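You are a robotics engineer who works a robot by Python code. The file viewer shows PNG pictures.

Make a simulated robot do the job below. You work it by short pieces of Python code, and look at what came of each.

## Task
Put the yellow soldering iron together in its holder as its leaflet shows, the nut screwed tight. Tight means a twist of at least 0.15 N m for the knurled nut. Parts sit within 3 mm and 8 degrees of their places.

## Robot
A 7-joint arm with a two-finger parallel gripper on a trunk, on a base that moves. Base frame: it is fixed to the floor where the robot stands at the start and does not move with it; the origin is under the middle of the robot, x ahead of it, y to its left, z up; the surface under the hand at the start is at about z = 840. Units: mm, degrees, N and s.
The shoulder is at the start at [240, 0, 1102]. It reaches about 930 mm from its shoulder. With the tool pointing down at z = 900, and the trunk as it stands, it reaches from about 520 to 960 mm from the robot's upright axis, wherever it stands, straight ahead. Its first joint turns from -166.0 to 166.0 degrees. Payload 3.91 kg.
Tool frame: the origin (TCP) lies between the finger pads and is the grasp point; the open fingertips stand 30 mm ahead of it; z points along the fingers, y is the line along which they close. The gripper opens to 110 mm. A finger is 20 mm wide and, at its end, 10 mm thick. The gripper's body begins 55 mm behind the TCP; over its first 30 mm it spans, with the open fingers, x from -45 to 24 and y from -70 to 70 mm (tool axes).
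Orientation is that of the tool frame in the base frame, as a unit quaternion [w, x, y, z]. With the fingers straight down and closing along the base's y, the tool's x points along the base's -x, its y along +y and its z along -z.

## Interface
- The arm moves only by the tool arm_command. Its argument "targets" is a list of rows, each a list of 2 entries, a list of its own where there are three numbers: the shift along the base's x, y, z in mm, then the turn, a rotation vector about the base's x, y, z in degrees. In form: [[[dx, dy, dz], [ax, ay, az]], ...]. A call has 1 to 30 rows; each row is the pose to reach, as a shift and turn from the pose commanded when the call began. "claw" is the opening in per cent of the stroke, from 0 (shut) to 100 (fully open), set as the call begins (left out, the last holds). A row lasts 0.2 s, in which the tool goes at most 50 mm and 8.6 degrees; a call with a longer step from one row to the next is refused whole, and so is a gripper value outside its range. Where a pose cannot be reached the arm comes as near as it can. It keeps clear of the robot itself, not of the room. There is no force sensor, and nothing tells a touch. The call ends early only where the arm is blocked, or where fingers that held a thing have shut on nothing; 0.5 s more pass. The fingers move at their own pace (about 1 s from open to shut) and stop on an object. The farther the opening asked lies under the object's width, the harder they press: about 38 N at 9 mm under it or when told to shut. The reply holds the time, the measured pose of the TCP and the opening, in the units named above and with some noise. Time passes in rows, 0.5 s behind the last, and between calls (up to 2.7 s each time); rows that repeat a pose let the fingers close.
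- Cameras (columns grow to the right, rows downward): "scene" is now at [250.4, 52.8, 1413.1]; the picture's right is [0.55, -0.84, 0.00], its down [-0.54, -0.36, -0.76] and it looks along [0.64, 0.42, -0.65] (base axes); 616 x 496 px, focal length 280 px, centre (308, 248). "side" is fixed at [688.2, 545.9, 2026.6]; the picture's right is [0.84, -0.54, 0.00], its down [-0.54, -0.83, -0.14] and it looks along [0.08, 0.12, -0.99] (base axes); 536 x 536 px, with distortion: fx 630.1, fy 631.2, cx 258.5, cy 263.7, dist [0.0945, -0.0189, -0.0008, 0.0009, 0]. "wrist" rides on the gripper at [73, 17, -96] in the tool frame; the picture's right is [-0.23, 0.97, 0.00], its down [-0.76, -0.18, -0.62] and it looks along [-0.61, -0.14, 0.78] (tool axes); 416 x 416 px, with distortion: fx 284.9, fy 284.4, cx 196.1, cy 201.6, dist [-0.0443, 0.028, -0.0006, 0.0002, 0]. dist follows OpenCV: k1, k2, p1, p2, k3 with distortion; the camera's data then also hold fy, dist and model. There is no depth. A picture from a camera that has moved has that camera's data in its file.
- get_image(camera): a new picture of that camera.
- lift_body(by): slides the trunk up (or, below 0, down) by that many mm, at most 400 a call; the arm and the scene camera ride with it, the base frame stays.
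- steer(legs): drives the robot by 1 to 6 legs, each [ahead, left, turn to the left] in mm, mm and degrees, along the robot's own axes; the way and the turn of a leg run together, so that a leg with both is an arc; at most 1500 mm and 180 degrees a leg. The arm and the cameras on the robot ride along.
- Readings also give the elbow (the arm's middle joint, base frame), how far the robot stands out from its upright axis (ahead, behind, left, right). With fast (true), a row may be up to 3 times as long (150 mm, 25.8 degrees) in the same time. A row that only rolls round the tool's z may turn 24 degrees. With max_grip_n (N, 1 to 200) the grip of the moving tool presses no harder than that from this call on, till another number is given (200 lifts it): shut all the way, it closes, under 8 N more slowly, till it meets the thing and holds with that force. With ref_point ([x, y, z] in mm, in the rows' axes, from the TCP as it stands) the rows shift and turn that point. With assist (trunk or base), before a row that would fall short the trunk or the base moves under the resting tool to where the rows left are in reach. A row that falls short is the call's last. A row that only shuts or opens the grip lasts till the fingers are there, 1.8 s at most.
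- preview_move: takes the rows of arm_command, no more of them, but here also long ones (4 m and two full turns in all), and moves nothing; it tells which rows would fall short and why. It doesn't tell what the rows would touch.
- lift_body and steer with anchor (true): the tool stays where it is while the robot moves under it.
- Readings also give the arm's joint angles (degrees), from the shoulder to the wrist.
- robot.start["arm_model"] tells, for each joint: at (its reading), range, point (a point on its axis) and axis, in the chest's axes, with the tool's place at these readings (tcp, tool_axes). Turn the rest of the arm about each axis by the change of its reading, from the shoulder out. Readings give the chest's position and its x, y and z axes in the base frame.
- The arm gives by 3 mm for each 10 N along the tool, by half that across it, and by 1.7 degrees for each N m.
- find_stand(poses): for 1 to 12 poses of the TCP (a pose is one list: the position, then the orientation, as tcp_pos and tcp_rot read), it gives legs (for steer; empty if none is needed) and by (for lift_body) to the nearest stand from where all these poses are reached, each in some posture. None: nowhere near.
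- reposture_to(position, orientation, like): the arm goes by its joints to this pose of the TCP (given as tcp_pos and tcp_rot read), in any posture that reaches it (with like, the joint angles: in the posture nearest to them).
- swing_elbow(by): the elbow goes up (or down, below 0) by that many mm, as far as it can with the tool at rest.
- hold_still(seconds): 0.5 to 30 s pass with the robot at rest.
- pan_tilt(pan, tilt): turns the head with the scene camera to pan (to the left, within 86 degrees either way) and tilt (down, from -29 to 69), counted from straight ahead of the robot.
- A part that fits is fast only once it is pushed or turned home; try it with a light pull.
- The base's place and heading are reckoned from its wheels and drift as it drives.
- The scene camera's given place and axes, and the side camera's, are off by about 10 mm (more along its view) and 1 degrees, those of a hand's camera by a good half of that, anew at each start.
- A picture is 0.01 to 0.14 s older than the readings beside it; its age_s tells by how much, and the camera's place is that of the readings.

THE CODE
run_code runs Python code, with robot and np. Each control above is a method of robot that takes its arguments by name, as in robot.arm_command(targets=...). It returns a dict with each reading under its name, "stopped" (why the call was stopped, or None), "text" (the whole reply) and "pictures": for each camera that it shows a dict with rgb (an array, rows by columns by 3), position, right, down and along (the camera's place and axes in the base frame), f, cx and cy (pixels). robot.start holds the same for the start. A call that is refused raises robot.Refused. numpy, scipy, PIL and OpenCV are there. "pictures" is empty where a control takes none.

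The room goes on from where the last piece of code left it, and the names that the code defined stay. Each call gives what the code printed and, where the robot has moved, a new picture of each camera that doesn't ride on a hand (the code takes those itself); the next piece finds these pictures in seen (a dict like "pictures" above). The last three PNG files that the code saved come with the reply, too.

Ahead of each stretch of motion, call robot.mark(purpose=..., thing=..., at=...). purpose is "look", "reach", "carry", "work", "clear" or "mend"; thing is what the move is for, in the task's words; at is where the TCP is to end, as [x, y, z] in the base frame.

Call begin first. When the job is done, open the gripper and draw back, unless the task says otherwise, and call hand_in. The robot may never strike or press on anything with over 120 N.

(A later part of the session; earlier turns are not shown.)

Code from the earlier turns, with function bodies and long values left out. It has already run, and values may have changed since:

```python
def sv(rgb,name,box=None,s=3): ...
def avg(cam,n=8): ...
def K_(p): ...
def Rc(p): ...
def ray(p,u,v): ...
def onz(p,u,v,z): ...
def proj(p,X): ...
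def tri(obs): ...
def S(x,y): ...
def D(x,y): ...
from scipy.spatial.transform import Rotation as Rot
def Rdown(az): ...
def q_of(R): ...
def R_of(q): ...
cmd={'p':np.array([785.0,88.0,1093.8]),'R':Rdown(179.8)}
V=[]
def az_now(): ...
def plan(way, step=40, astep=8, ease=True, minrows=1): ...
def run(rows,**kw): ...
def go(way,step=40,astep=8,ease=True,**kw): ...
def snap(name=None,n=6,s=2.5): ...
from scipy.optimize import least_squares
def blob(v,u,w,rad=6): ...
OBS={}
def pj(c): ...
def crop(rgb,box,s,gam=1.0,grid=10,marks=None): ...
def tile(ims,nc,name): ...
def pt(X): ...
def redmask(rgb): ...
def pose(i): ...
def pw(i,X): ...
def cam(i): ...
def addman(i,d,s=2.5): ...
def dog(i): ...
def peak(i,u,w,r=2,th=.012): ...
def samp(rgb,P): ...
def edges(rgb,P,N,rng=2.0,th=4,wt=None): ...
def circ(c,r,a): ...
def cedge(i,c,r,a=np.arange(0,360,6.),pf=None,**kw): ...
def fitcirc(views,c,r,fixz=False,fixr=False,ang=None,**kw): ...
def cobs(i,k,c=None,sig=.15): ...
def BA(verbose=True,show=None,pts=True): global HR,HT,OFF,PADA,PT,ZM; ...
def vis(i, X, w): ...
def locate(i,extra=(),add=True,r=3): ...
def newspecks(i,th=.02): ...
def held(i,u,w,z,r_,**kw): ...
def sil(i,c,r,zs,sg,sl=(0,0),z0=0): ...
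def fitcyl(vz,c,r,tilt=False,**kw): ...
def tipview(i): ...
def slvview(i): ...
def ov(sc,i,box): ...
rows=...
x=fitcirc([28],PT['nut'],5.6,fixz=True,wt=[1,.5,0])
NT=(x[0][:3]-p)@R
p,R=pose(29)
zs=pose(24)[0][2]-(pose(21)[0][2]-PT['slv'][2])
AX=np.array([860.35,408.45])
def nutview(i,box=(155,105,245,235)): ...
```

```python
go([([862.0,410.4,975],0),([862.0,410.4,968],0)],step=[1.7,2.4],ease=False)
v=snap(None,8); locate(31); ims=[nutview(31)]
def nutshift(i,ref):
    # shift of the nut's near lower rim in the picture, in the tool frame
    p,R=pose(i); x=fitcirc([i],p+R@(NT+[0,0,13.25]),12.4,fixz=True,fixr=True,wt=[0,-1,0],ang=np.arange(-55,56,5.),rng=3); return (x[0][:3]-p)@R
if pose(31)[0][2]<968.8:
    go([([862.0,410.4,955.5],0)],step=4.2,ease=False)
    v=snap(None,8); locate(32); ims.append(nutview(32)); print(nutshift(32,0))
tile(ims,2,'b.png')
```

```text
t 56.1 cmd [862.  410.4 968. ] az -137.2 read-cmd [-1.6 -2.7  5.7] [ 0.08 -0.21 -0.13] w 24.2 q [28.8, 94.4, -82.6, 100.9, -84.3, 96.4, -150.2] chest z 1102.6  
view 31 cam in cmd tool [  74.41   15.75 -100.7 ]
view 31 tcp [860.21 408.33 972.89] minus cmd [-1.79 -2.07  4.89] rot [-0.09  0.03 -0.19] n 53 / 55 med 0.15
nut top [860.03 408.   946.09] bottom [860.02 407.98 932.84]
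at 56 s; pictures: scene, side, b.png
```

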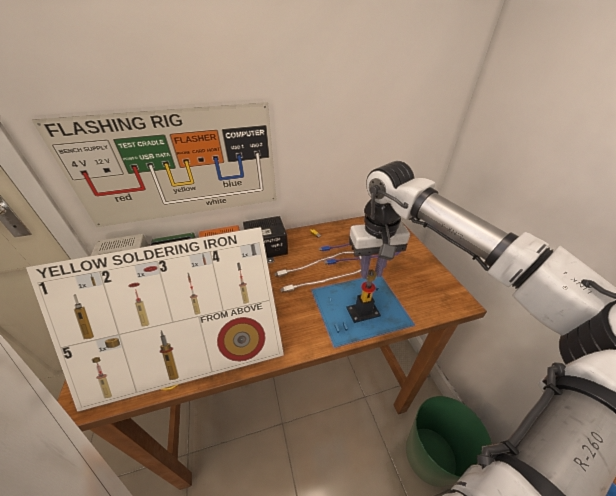

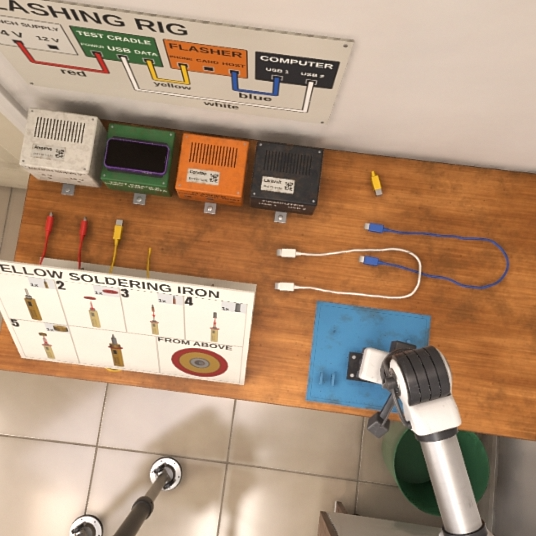

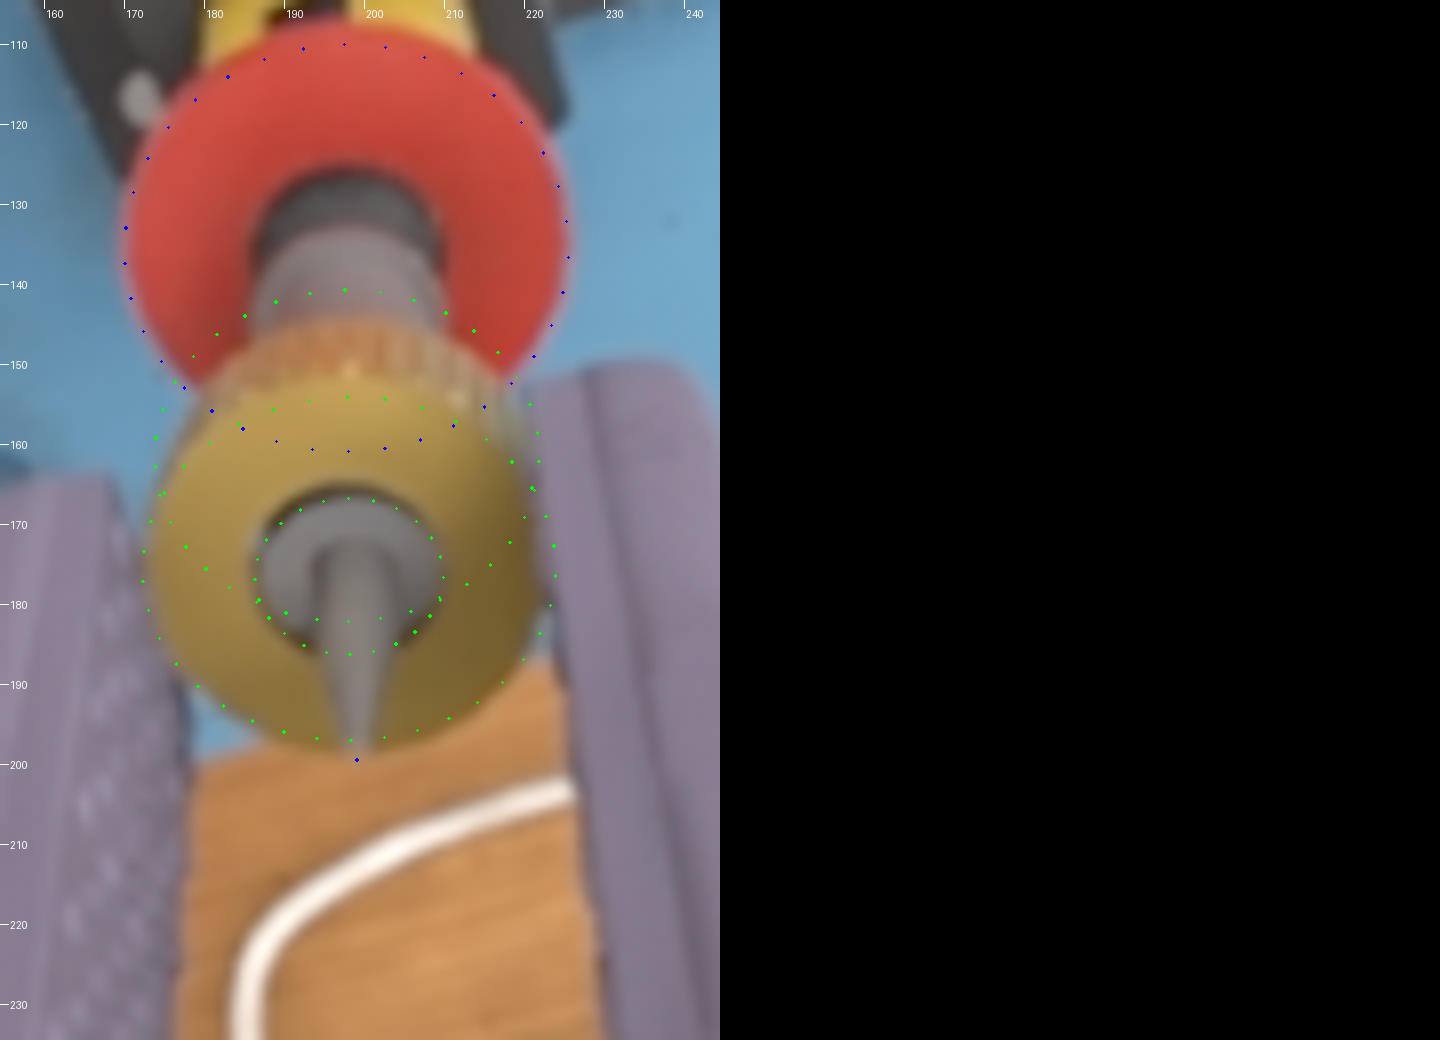

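```python
V[31]['sp']=3
def nutpts(x,r,h,a):
    # x: top centre (tool), tilt about tool y, about tool x; h: depth under the top
    Rm=Rot.from_rotvec(np.radians([x[4],x[3],0])).as_matrix(); a=np.radians(a)
    return x[:3]+np.stack([r*np.cos(a),r*np.sin(a),h+0*a],1)@Rm.T
def fitnut(i,x0,arcs,fixz=None):
    x=np.array(x0,float)
    for it in range(4):
        D_=[]
        for r,h,a,wt in arcs:
            P=pt(nutpts(x,r,h,a)); T=pt(nutpts(x,r,h,a+.5))-P; N=np.stack([T[:,1],-T[:,0]],1); N/=np.linalg.norm(N,axis=1)[:,None]; N*=np.sign(((P-pt(nutpts(x,0,h,a)))*N).sum(1))[:,None]
            E,ok=edges(V[i]['rgb'],P,N,wt=wt,rng=2); D_.append((r,h,a[ok],E[ok],N[ok]))
        f=lambda y:np.concatenate([((pt(nutpts(y,r,h,a))-E)*N).sum(1) for r,h,a,E,N in D_]+[[(y[2]-x0[2])*5,y[4]*.5]])
        s=least_squares(f,x,loss='soft_l1',f_scale=.2); x=s.x
    return x,np.median(abs(s.fun))
arcs=[(12.4,13.0,np.arange(-40,55,4.),[0,-1,0]),(12.35,0,np.arange(140,245,4.),None),(5.7,0,np.r_[np.arange(-120,150,6.)],[1,.5,-1])]
for i,t in ((30,0),(31,-12)):
    x,m=fitnut(i,[*NT,t,0],arcs); print(i,x,m)
p,R=pose(31); st=fitcirc([31],[*AX,945.2],5.5,fixz=True,wt=[0,0,-1],ang=np.arange(-125,126,5.)); print('sleeve top',st,(st[0][:3]-p)@R)
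print('axis in tool',(np.array([*AX,945.2])-p)@R)
print('ring',fitcirc([31],[*AX,902.2],17,wt=[-1,1,1],fixz=True,ang=np.r_[np.arange(-120,-40,5.),np.arange(45,121,5.)]))
a=np.arange(0,360,8.)
crop(V[31]['rgb'],(165,130,232,205),14,.7,marks=[(pt(nutpts(x,12.4,13,a)),'lime'),(pt(nutpts(x,12.35,0,a)),'lime'),(pt(nutpts(x,5.7,0,a)),'lime'),(pw(31,circ(st[0][:3],st[0][3],a)),'blue')]).save('a.png')
crop(V[27]['rgb'],(180,160,220,195),20,.6).save('b.png')
s_=avg('scene',8); crop(s_['rgb'],(345,245,395,305),14,.8).save('c.png')
```

```text
30 [ 0.41 -0.09 26.85  0.81 -0.66] 0.10116976914479116
31 [  0.82  -0.08  26.82 -13.14   0.11] 0.18792745303098046
sleeve top (array([860.2 , 408.23, 945.2 ,   5.38]), 0.1, 53) [ 0.04 -0.05 27.7 ]
axis in tool [-0.23  0.01 27.69]
ring (array([859.79, 408.22, 902.2 ,  16.73]), 0.07, 34)
at 56 s; pictures: a.png, b.png, c.png
```

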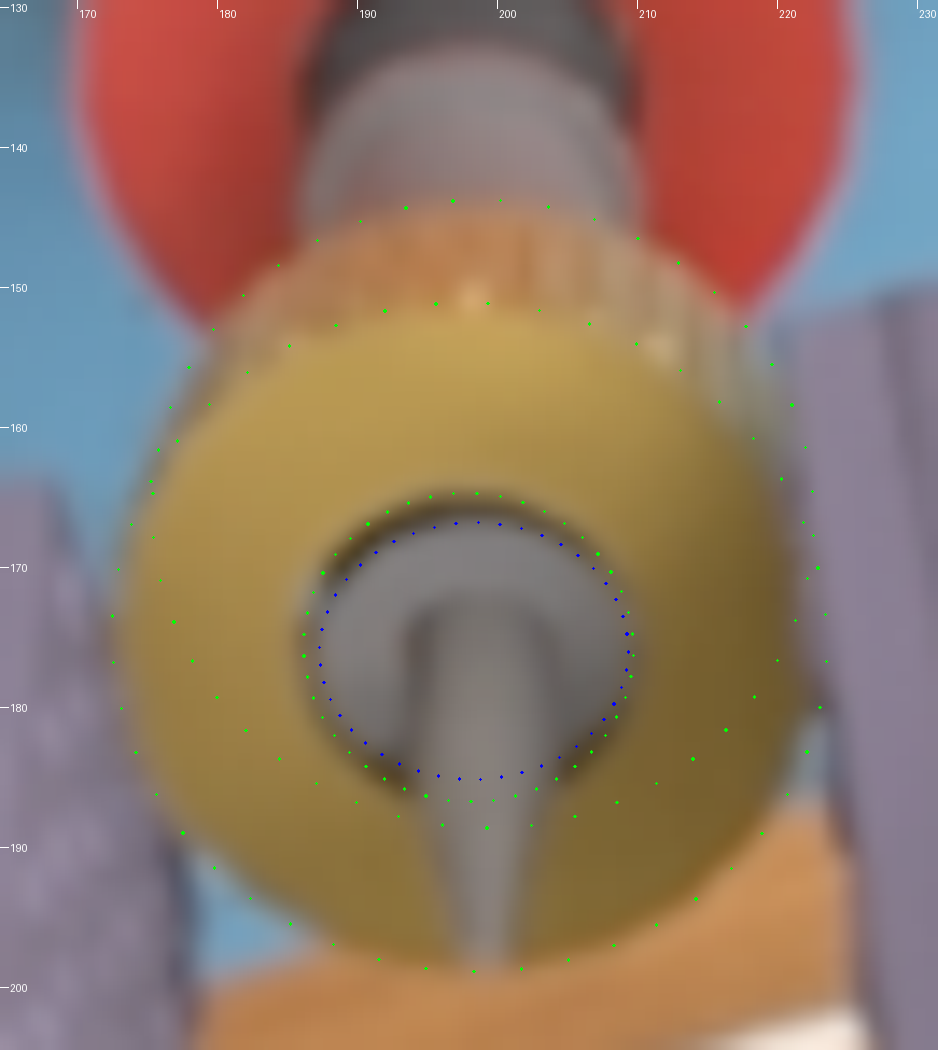

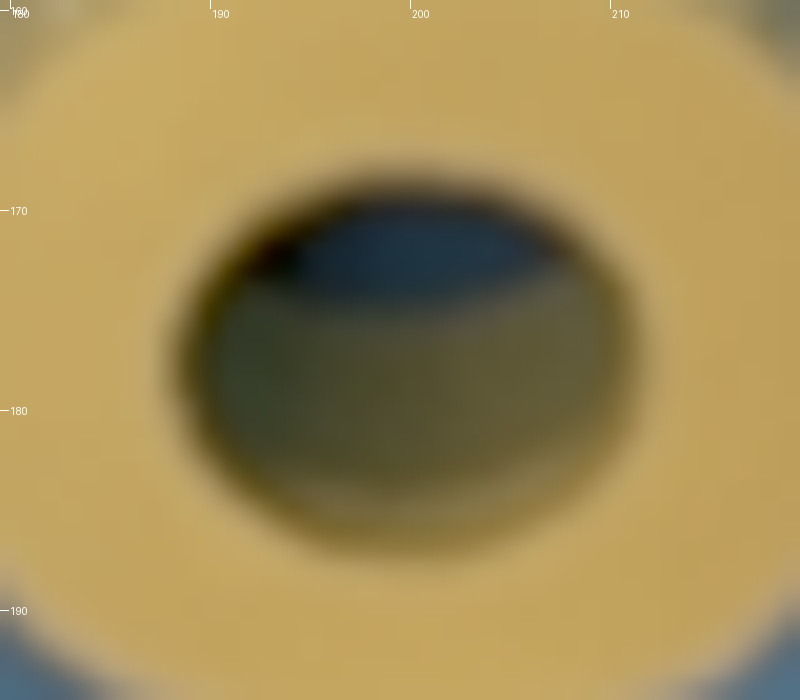

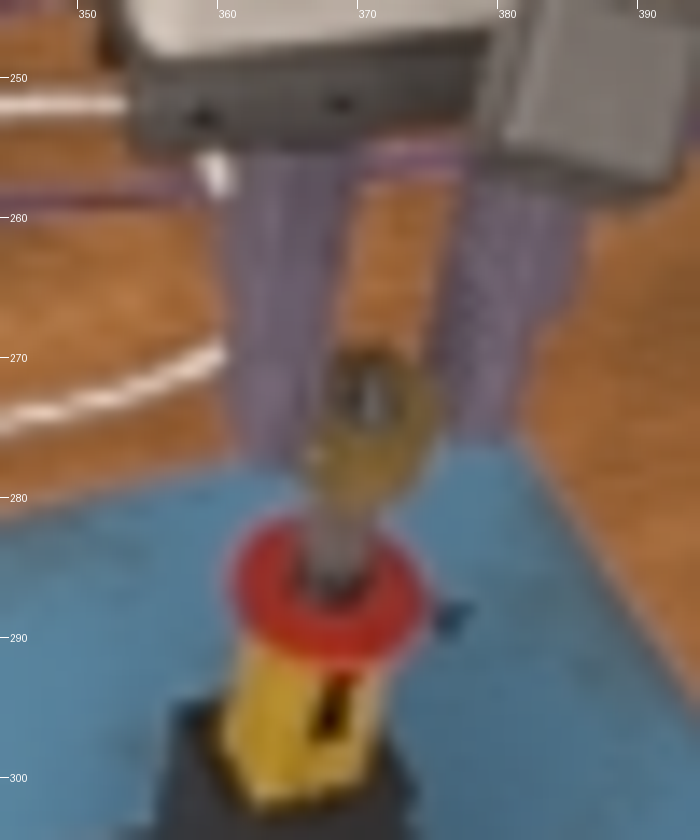

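```python
robot.mark(purpose='mend',thing='knurled nut',at=[860.6,408.8,975.8])
go([([862.0,410.4,975.6],0)],step=4,ease=False)
v=snap(None,8); locate(32); ims=[nutview(32)]
x,m=fitnut(32,[.8,-.1,26.8,-13,0],arcs); print(x,m)
ex=cmd['R'][:,0]
go([(cmd['p']-3.0*ex,0)],step=.75,ease=False,claw=0,max_grip_n=5)
v=snap(None,8); locate(33); ims.append(nutview(33))
for t in (-12,-6,0): print(fitnut(33,[.5,-.1,26.8,t,0],arcs))
tile(ims,2,'b.png')
```

```text
t 56.9 cmd [862.  410.4 975.6] az -137.2 read-cmd [-1.  -0.9  1.4] [-0.15  0.06 -0.09] w 24.2 q [28.7, 94.7, -82.4, 100.7, -83.8, 96.7, -150.2] chest z 1102.3  
view 32 cam in cmd tool [ 73.66  16.42 -96.8 ]
view 32 tcp [859.78 408.96 976.11] minus cmd [-2.22 -1.44  0.51] rot [-0.22  0.21 -0.19] n 53 / 54 med 0.12
nut top [859.52 408.57 949.31] bottom [859.47 408.52 936.06]
[  0.85  -0.12  26.83 -13.39  -0.17] 0.1133633762543558
t 58.0 cmd [864.2  412.44 975.6 ] az -137.2 read-cmd [-1.8  -1.34  0.8 ] [-0.08  0.21 -0.09] w 24.4 q [28.3, 94.7, -82.5, 100.0, -83.9, 96.7, -150.5] chest z 1102.3  
view 33 cam in cmd tool [ 73.84  14.9  -96.3 ]
view 33 tcp [862.27 409.92 975.88] minus cmd [-1.93 -2.52  0.28] rot [-0.19  0.18 -0.18] n 52 / 53 med 0.16
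nut top [862.02 409.54 949.07] bottom [861.98 409.5  935.82]
(array([  0.75,  -0.15,  26.82, -11.75,  -0.33]), np.float64(0.13681528794978448))
(array([  0.75,  -0.15,  26.82, -11.75,  -0.33]), np.float64(0.13680930103561506))
(array([  0.75,  -0.15,  26.82, -11.75,  -0.33]), np.float64(0.13680210829506373))
at 58 s; pictures: scene, side, b.png
```

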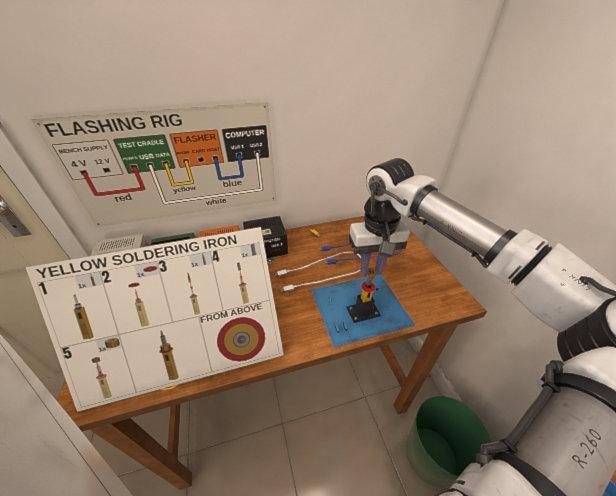

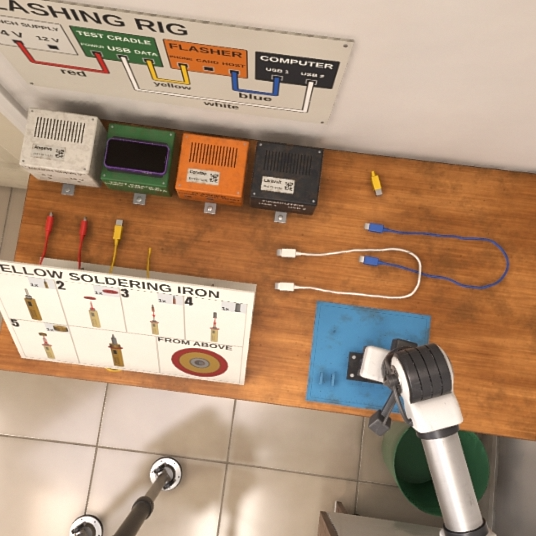

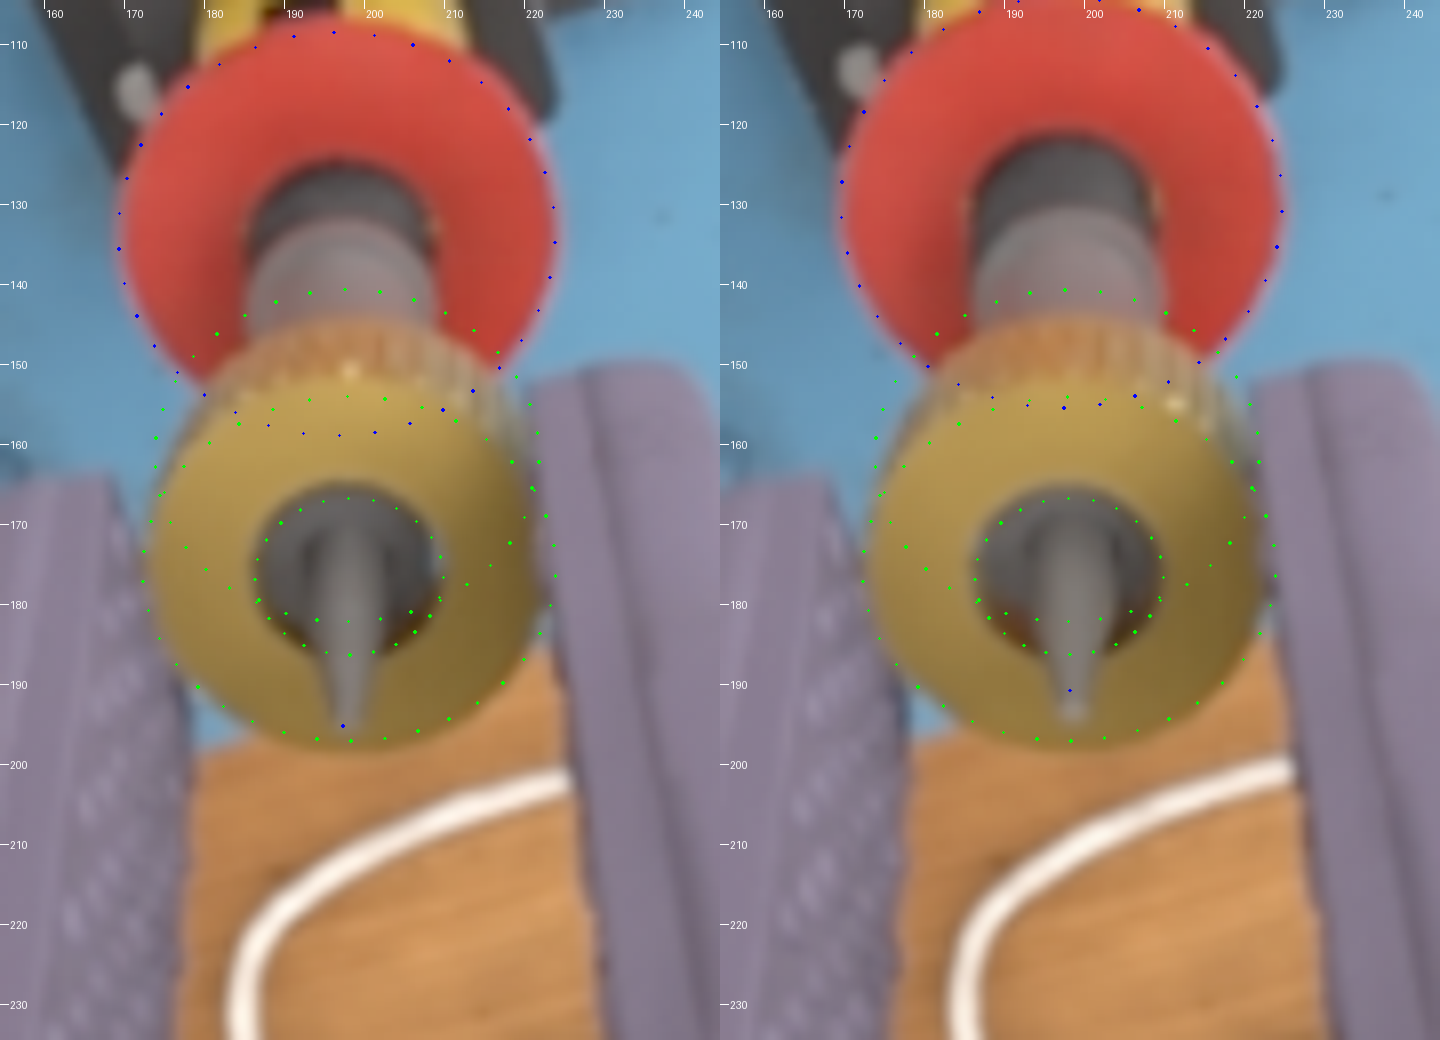

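```python
go([(cmd['p']-2.1*ex,0)],step=.7,ease=False)
v=snap(None,8); locate(34); ims=[nutview(33),nutview(34)]
for t in (-8,-4,0): print(fitnut(34,[.5,-.1,26.8,t,0],arcs))
tile(ims,2,'b.png')
```

```text
t 58.9 cmd [865.74 413.87 975.6 ] az -137.2 read-cmd [-0.84 -0.97 -0.4 ] [-0.19  0.17 -0.09] w 24.4 q [28.0, 94.7, -82.6, 99.5, -83.9, 96.7, -150.6] chest z 1102.3  
view 34 cam in cmd tool [ 73.24  16.35 -95.2 ]
view 34 tcp [863.83 411.8  975.5 ] minus cmd [-1.91 -2.07 -0.1 ] rot [-0.22  0.17 -0.21] n 51 / 52 med 0.15
nut top [862.02 409.54 949.07] bottom [861.98 409.5  935.82]
nut top [863.59 411.41 948.7 ] bottom [863.55 411.35 935.45]
(array([ 0.41, -0.17, 26.8 , -1.3 , -1.06]), np.float64(0.10093856702842427))
(array([ 0.41, -0.17, 26.8 , -1.3 , -1.06]), np.float64(0.10094164348810214))
(array([ 0.41, -0.17, 26.8 , -1.3 , -1.06]), np.float64(0.10094120218263247))
at 59 s; pictures: scene, side, b.png
```

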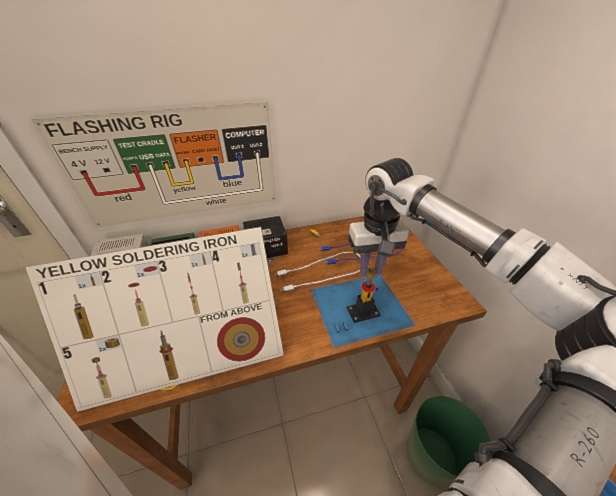

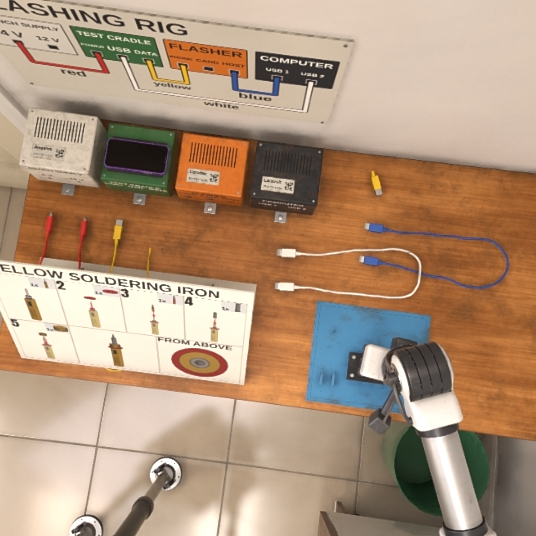

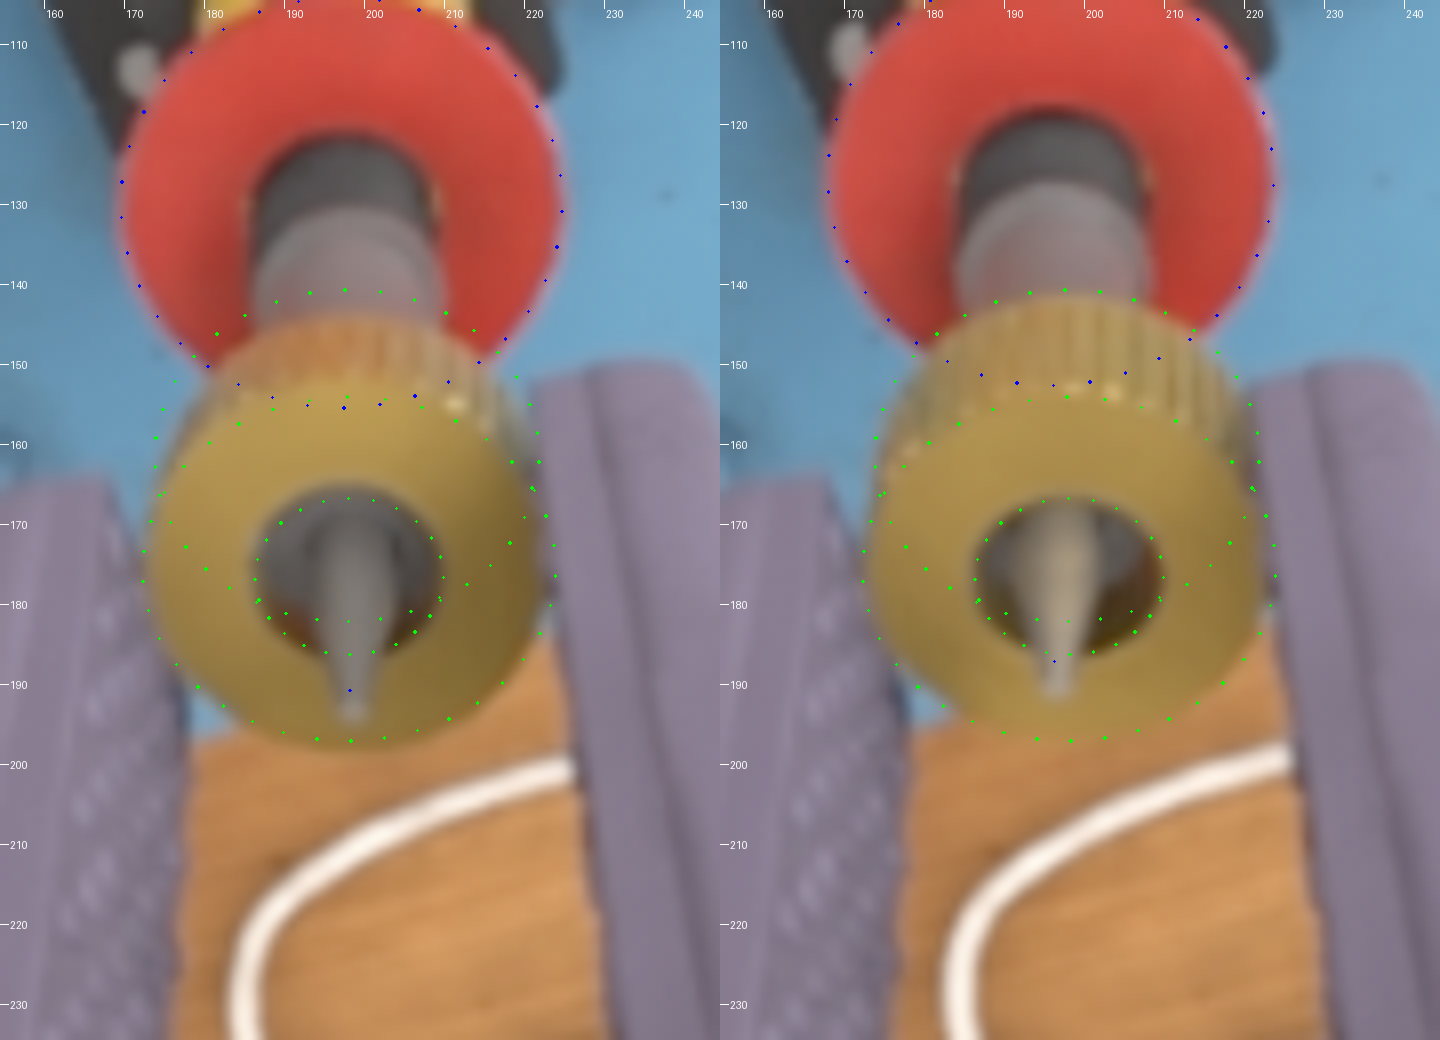

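```python
go([([863.0,410.9,974.8],0)],step=2.2,ease=False)
v=snap(None,10); locate(35)
x,m=fitnut(35,[.4,-.1,26.8,0,0],arcs); print(x,m)
p,R=pose(35); print('axis in tool',(np.array([*AX,945.2])-p)@R)
a=np.arange(0,360,8.)
def cl(i,x): return crop(V[i]['rgb'],(180,160,218,204),18,.6,marks=[(pt(nutpts(x,5.7,0,a)),'lime'),(pw(i,circ([*AX,945.2],5.45,a)),'blue'),(pw(i,[PT['apex']]),'blue')],grid=5)
tile([cl(30,np.array([.41,-.09,26.85,.8,0])),cl(35,x)],2,'a.png')
```

```text
t 59.6 cmd [863.  410.9 974.8] az -137.2 read-cmd [ 0.  -2.8  0.8] [-0.15  0.06 -0.09] w 24.4 q [28.6, 94.7, -82.5, 100.3, -83.9, 96.6, -150.5] chest z 1102.3  
view 35 cam in cmd tool [ 75.17  15.23 -96.2 ]
view 35 tcp [861.62 408.51 975.06] minus cmd [-1.38 -2.39  0.26] rot [-0.17  0.09 -0.2 ] n 53 / 53 med 0.12
[ 0.39 -0.18 26.82 -0.83 -1.54] 0.07371262215696817
axis in tool [ 0.89  0.85 29.86]
at 60 s; pictures: scene, side, a.png
```

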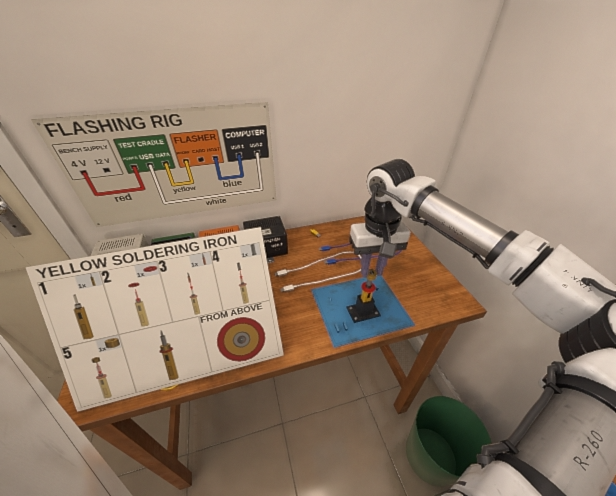

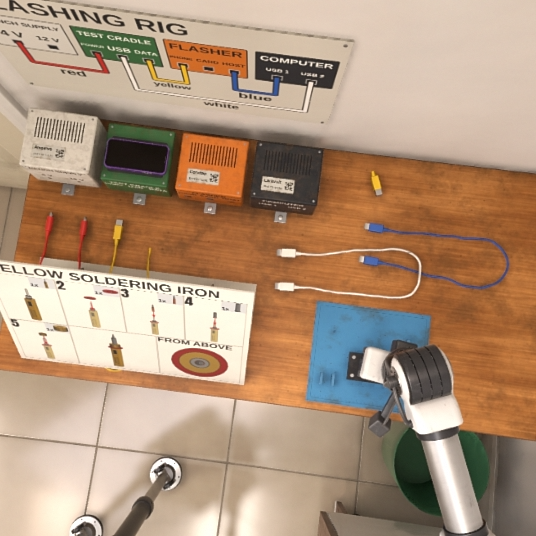

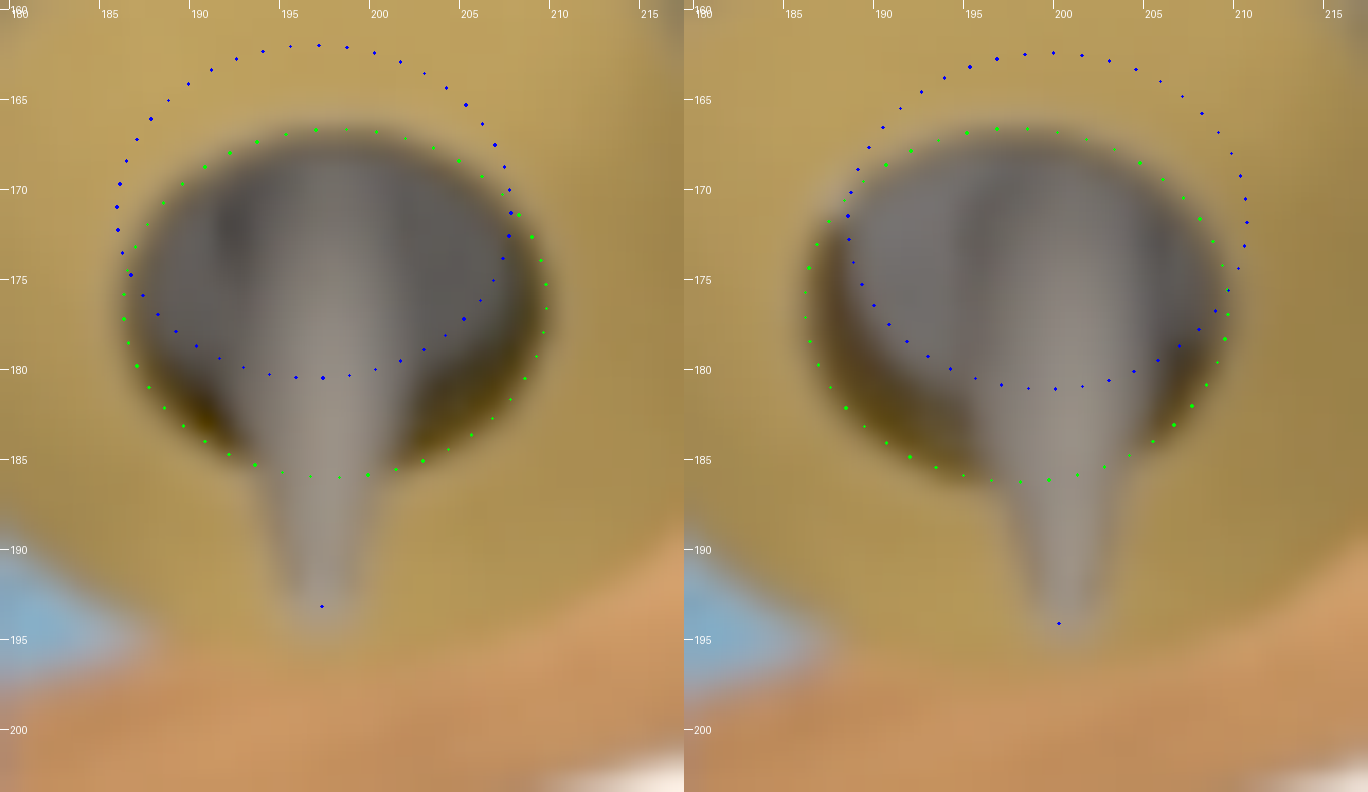

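```python
go([([862.5,411.2,974.3],0)],step=2.2,ease=False,claw=0,max_grip_n=20)
v=snap(None,10); locate(36)
x,m=fitnut(36,[.4,-.1,26.8,0,0],arcs); print(x,m)
p,R=pose(36); print('axis in tool',(np.array([*AX,945.2])-p)@R)
tile([cl(36,x)],1,'a.png')
```

```text
t 60.4 cmd [862.5 411.2 974.3] az -137.2 read-cmd [-1.1 -1.8  0.3] [-0.04  0.11 -0.09] w 24.0 q [28.6, 94.6, -82.6, 100.4, -84.0, 96.5, -150.4] chest z 1102.3  
view 36 cam in cmd tool [ 73.55  15.36 -95.1 ]
view 36 tcp [861.28 408.88 973.97] minus cmd [-1.22 -2.32 -0.33] rot [-0.15  0.13 -0.19] n 49 / 51 med 0.15
[ 0.42 -0.14 26.81 -0.99 -1.56] 0.09975311987659854
axis in tool [ 0.88  0.33 28.77]
at 60 s; pictures: scene, side, a.png
```

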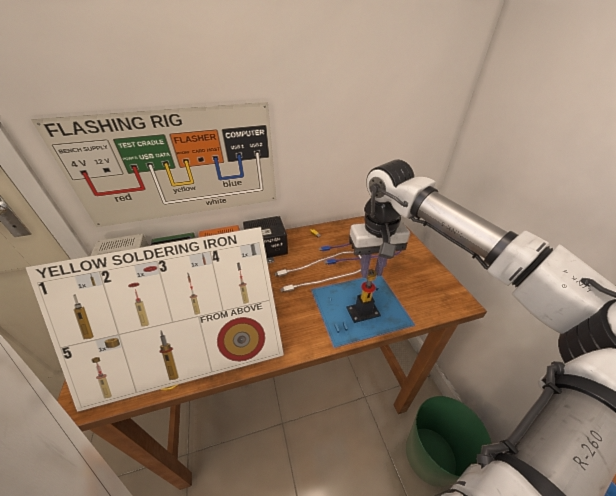

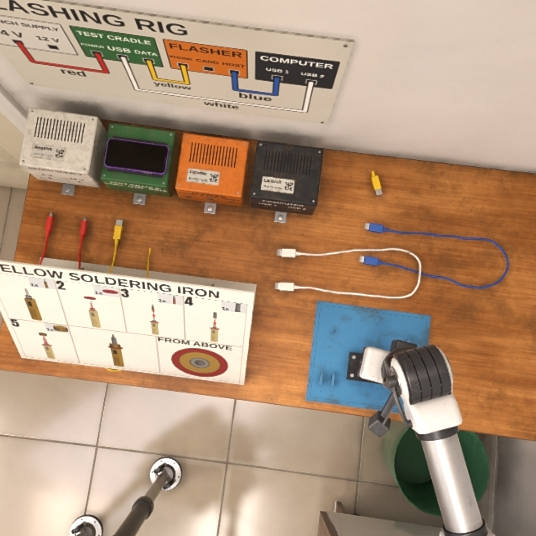

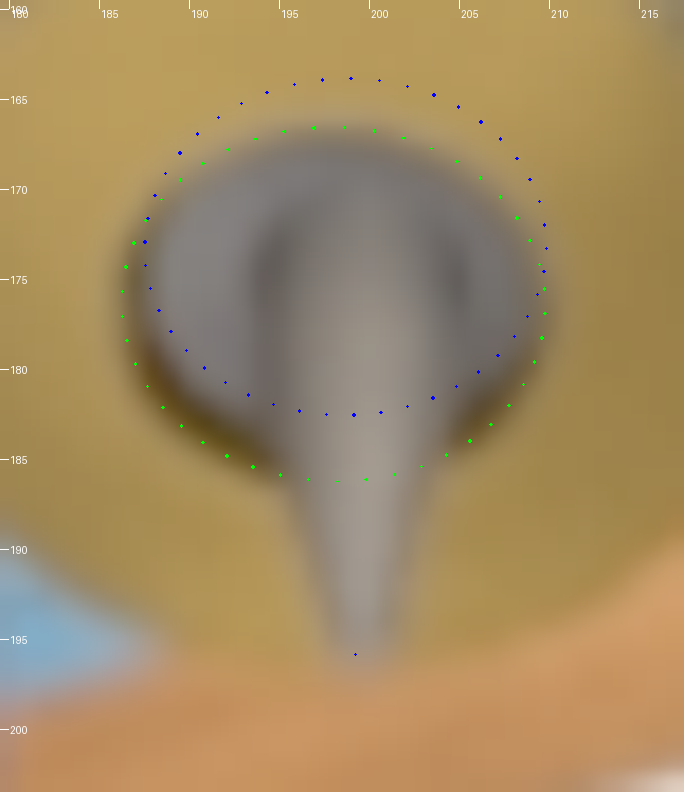

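```python
go([([862.1,411.6,974.1],0),([862.1,411.6,972.2],-9)],step=.65,ease=False)
v=snap(None,10); locate(37)
x,m=fitnut(37,[.4,-.1,26.8,0,0],arcs); print(x,m)
p,R=pose(37); print('axis in tool',(np.array([*AX,945.2])-p)@R)
tile([cl(37,x),nutview(37,(155,120,245,220))],2,'a.png')
```

```text
t 61.5 cmd [862.1 411.6 972.2] az -146.2 read-cmd [ 0.1 -1.8  0.3] [-0.14  0.08  0.17] w 24.0 q [28.7, 94.8, -82.9, 100.7, -83.9, 96.1, -141.4] chest z 1102.4  
view 37 cam in cmd tool [ 74.66  16.29 -96.4 ]
view 37 tcp [860.11 409.34 973.11] minus cmd [-1.99 -2.26  0.91] rot [-0.16  0.01  0.12] n 55 / 56 med 0.14
[ 0.47 -0.08 26.78 -1.87 -1.35] 0.14495274847189143
axis in tool [ 0.25 -0.81 27.91]
nut top [859.9 409.  946.3] bottom [859.9  408.97 933.05]
at 62 s; pictures: scene, side, a.png
```

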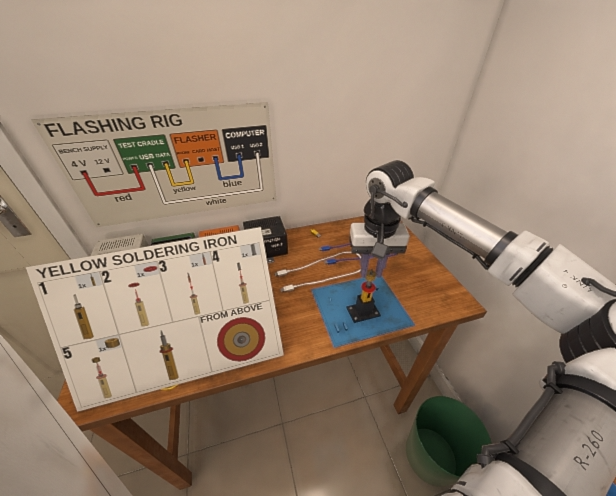

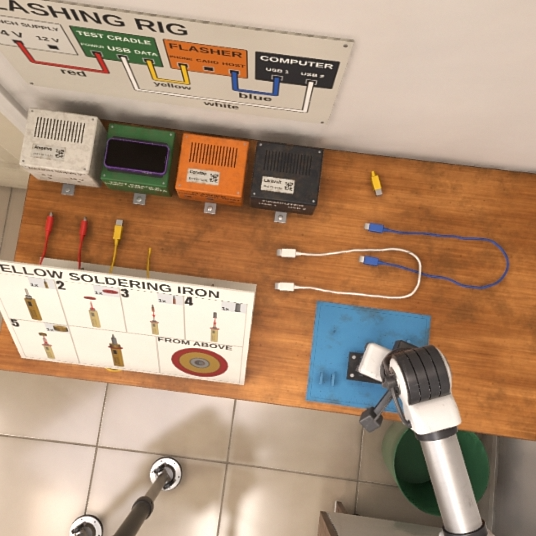

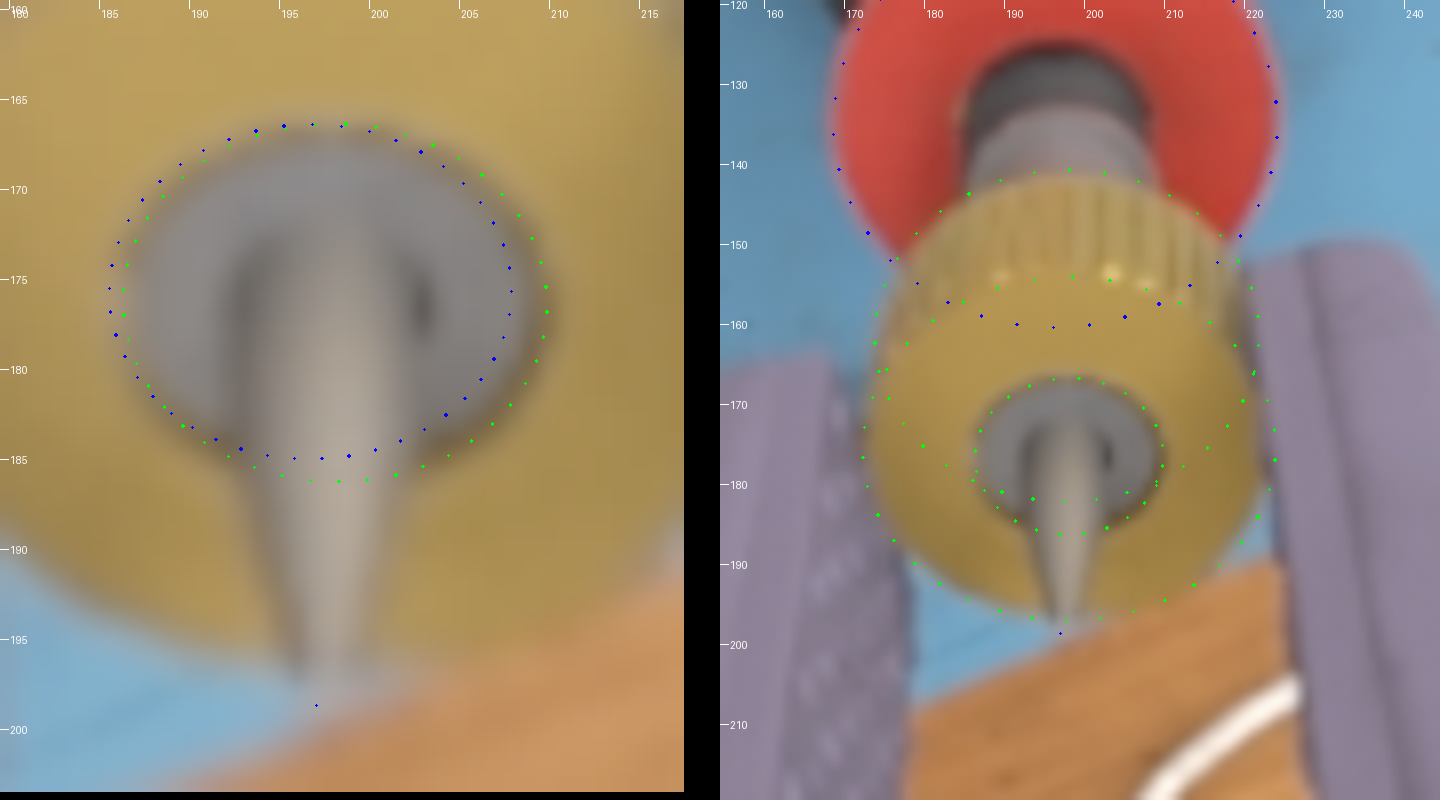

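```python
go([([862.6,411.2,969.5],0)],step=1.0,ease=False)
v=snap(None,10); locate(38)
x,m=fitnut(38,[.4,-.1,26.8,-1,0],arcs[:2]+[(5.7,0,np.arange(-70,71,6.),[1,.5,-1])]); print(x,m)
p,R=pose(38); print('axis in tool',(np.array([*AX,945.2])-p)@R)
tile([cl(38,x),nutview(38,(155,120,245,220))],2,'a.png')
```

```text
t 62.4 cmd [862.6 411.2 969.5] az -146.2 read-cmd [ 0.1 -0.7 -0.9] [-0.18  0.19  0.17] w 24.0 q [28.6, 94.6, -83.3, 100.6, -84.2, 95.8, -141.5] chest z 1103.8  
view 38 cam in cmd tool [ 73.58  15.56 -94.3 ]
view 38 tcp [861.1  409.54 968.66] minus cmd [-1.5  -1.66 -0.84] rot [-0.1   0.12  0.02] n 55 / 57 med 0.13
[  0.74  -0.16  26.81 -10.07   0.06] 0.0992585316760688
axis in tool [ 1.17 -0.48 23.46]
nut top [860.85 409.24 941.85] bottom [860.82 409.22 928.6 ]
at 62 s; pictures: scene, side, a.png
```

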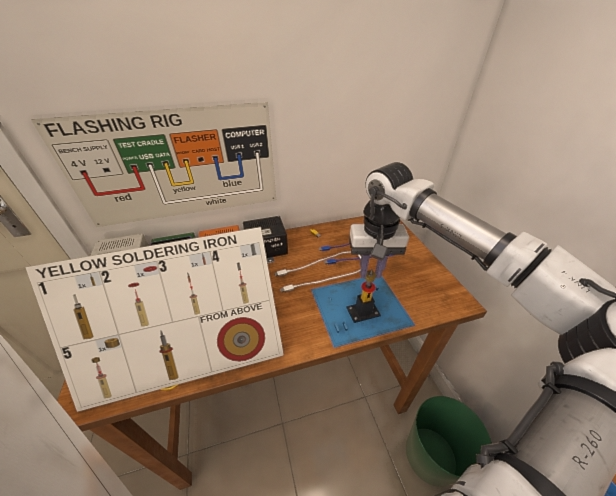

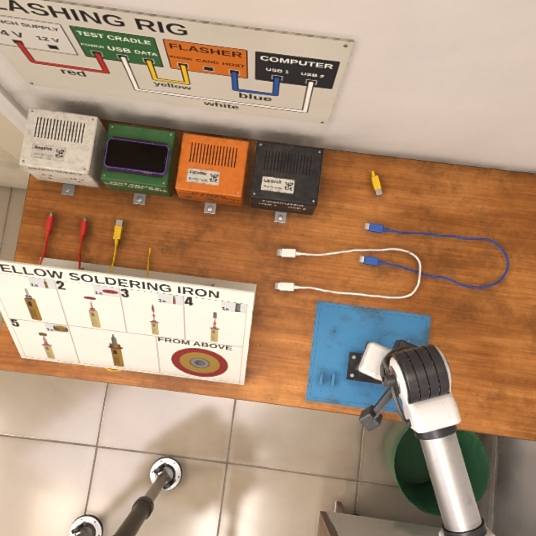

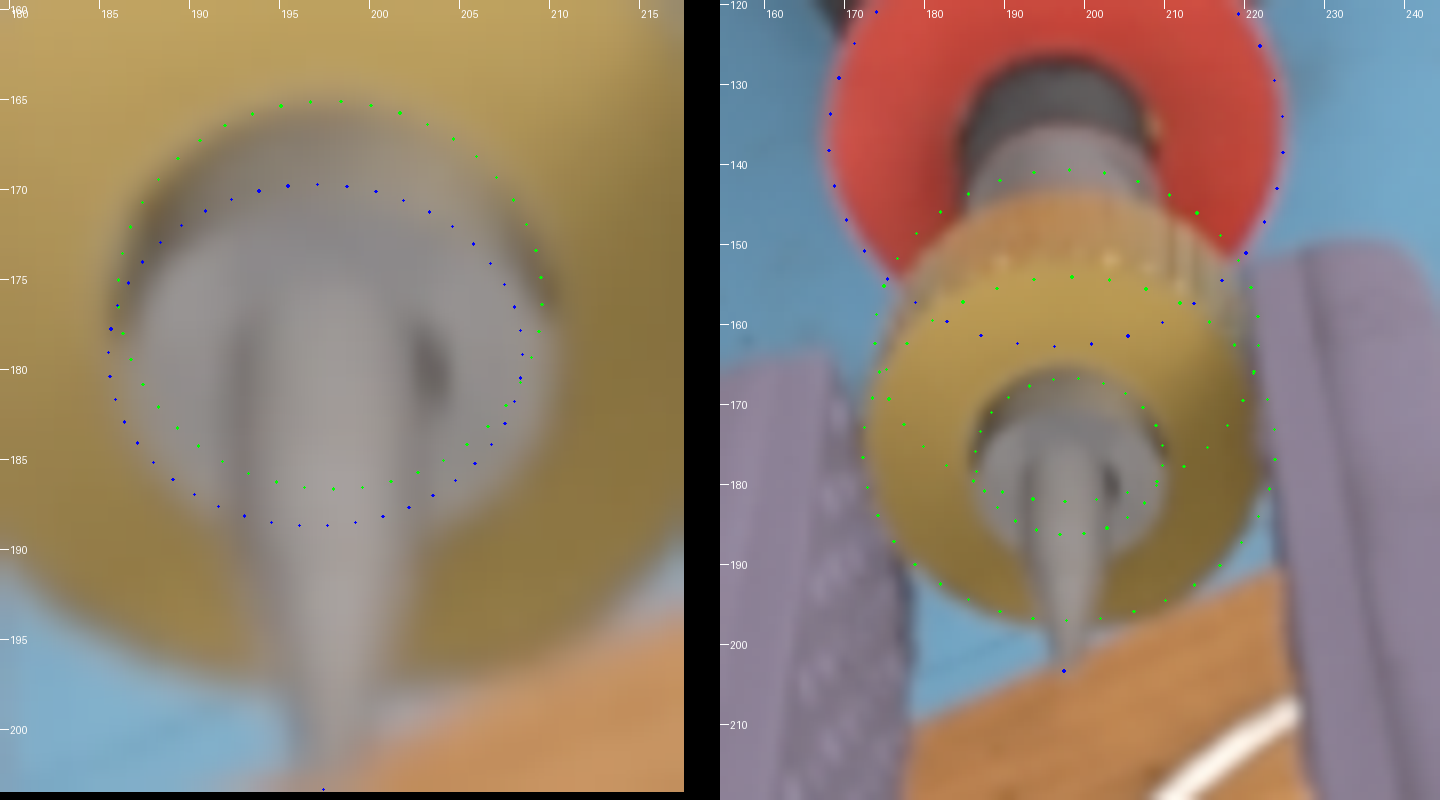

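```python
robot.mark(purpose='carry',thing='knurled nut',at=[860.4,408.5,955])
go([([862.4,410.9,955.5],0)],step=3.6,ease=False)
v=snap(None,8); locate(39); ims=[nutview(39,(155,120,245,235))]
arcs2=arcs[:2]+[(5.7,0,np.arange(-70,71,6.),[1,.5,-1])]
print(fitnut(39,[.7,-.1,26.8,-10,0],arcs2))
if pose(39)[0][2]<957:
    robot.mark(purpose='mend',thing='knurled nut',at=[860.4,408.5,945])
    run([[[0,0,0],[0,0,0]]],claw=30)
    v=snap(None,8); locate(40); ims.append(nutview(40,(155,120,245,235)))
tile(ims,2,'a.png')
```

```text
t 63.5 cmd [862.4 410.9 955.5] az -146.2 read-cmd [-0.5 -1.1  0.6] [-0.14  0.08  0.17] w 24.0 q [28.8, 93.7, -84.4, 101.1, -85.2, 94.8, -141.4] chest z 1103.9  
view 39 cam in cmd tool [ 72.69  17.25 -96.7 ]
view 39 tcp [861.01 408.89 956.23] minus cmd [-1.39 -2.01  0.73] rot [-0.16  0.19  0.03] n 52 / 56 med 0.18
nut top [860.71 408.56 929.43] bottom [860.67 408.52 916.18]
(array([  0.77,  -0.17,  26.81, -10.41,   0.26]), np.float64(0.0930290558256687))
t 64.3 cmd [862.4 410.9 955.5] az -146.2 read-cmd [-0.5 -1.2  0.7] [-0.14  0.08  0.17] w 32.6 q [28.9, 93.7, -84.4, 101.1, -85.2, 94.8, -141.4] chest z 1103.9  
view 40 cam in cmd tool [ 72.69  17.25 -96.8 ]
view 40 tcp [861.   409.12 956.08] minus cmd [-1.4  -1.78  0.58] rot [-0.22  0.16 -0.01] n 51 / 54 med 0.14
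nut top [860.72 408.76 929.27] bottom [860.68 408.71 916.02]
at 64 s; pictures: scene, side, a.png
```

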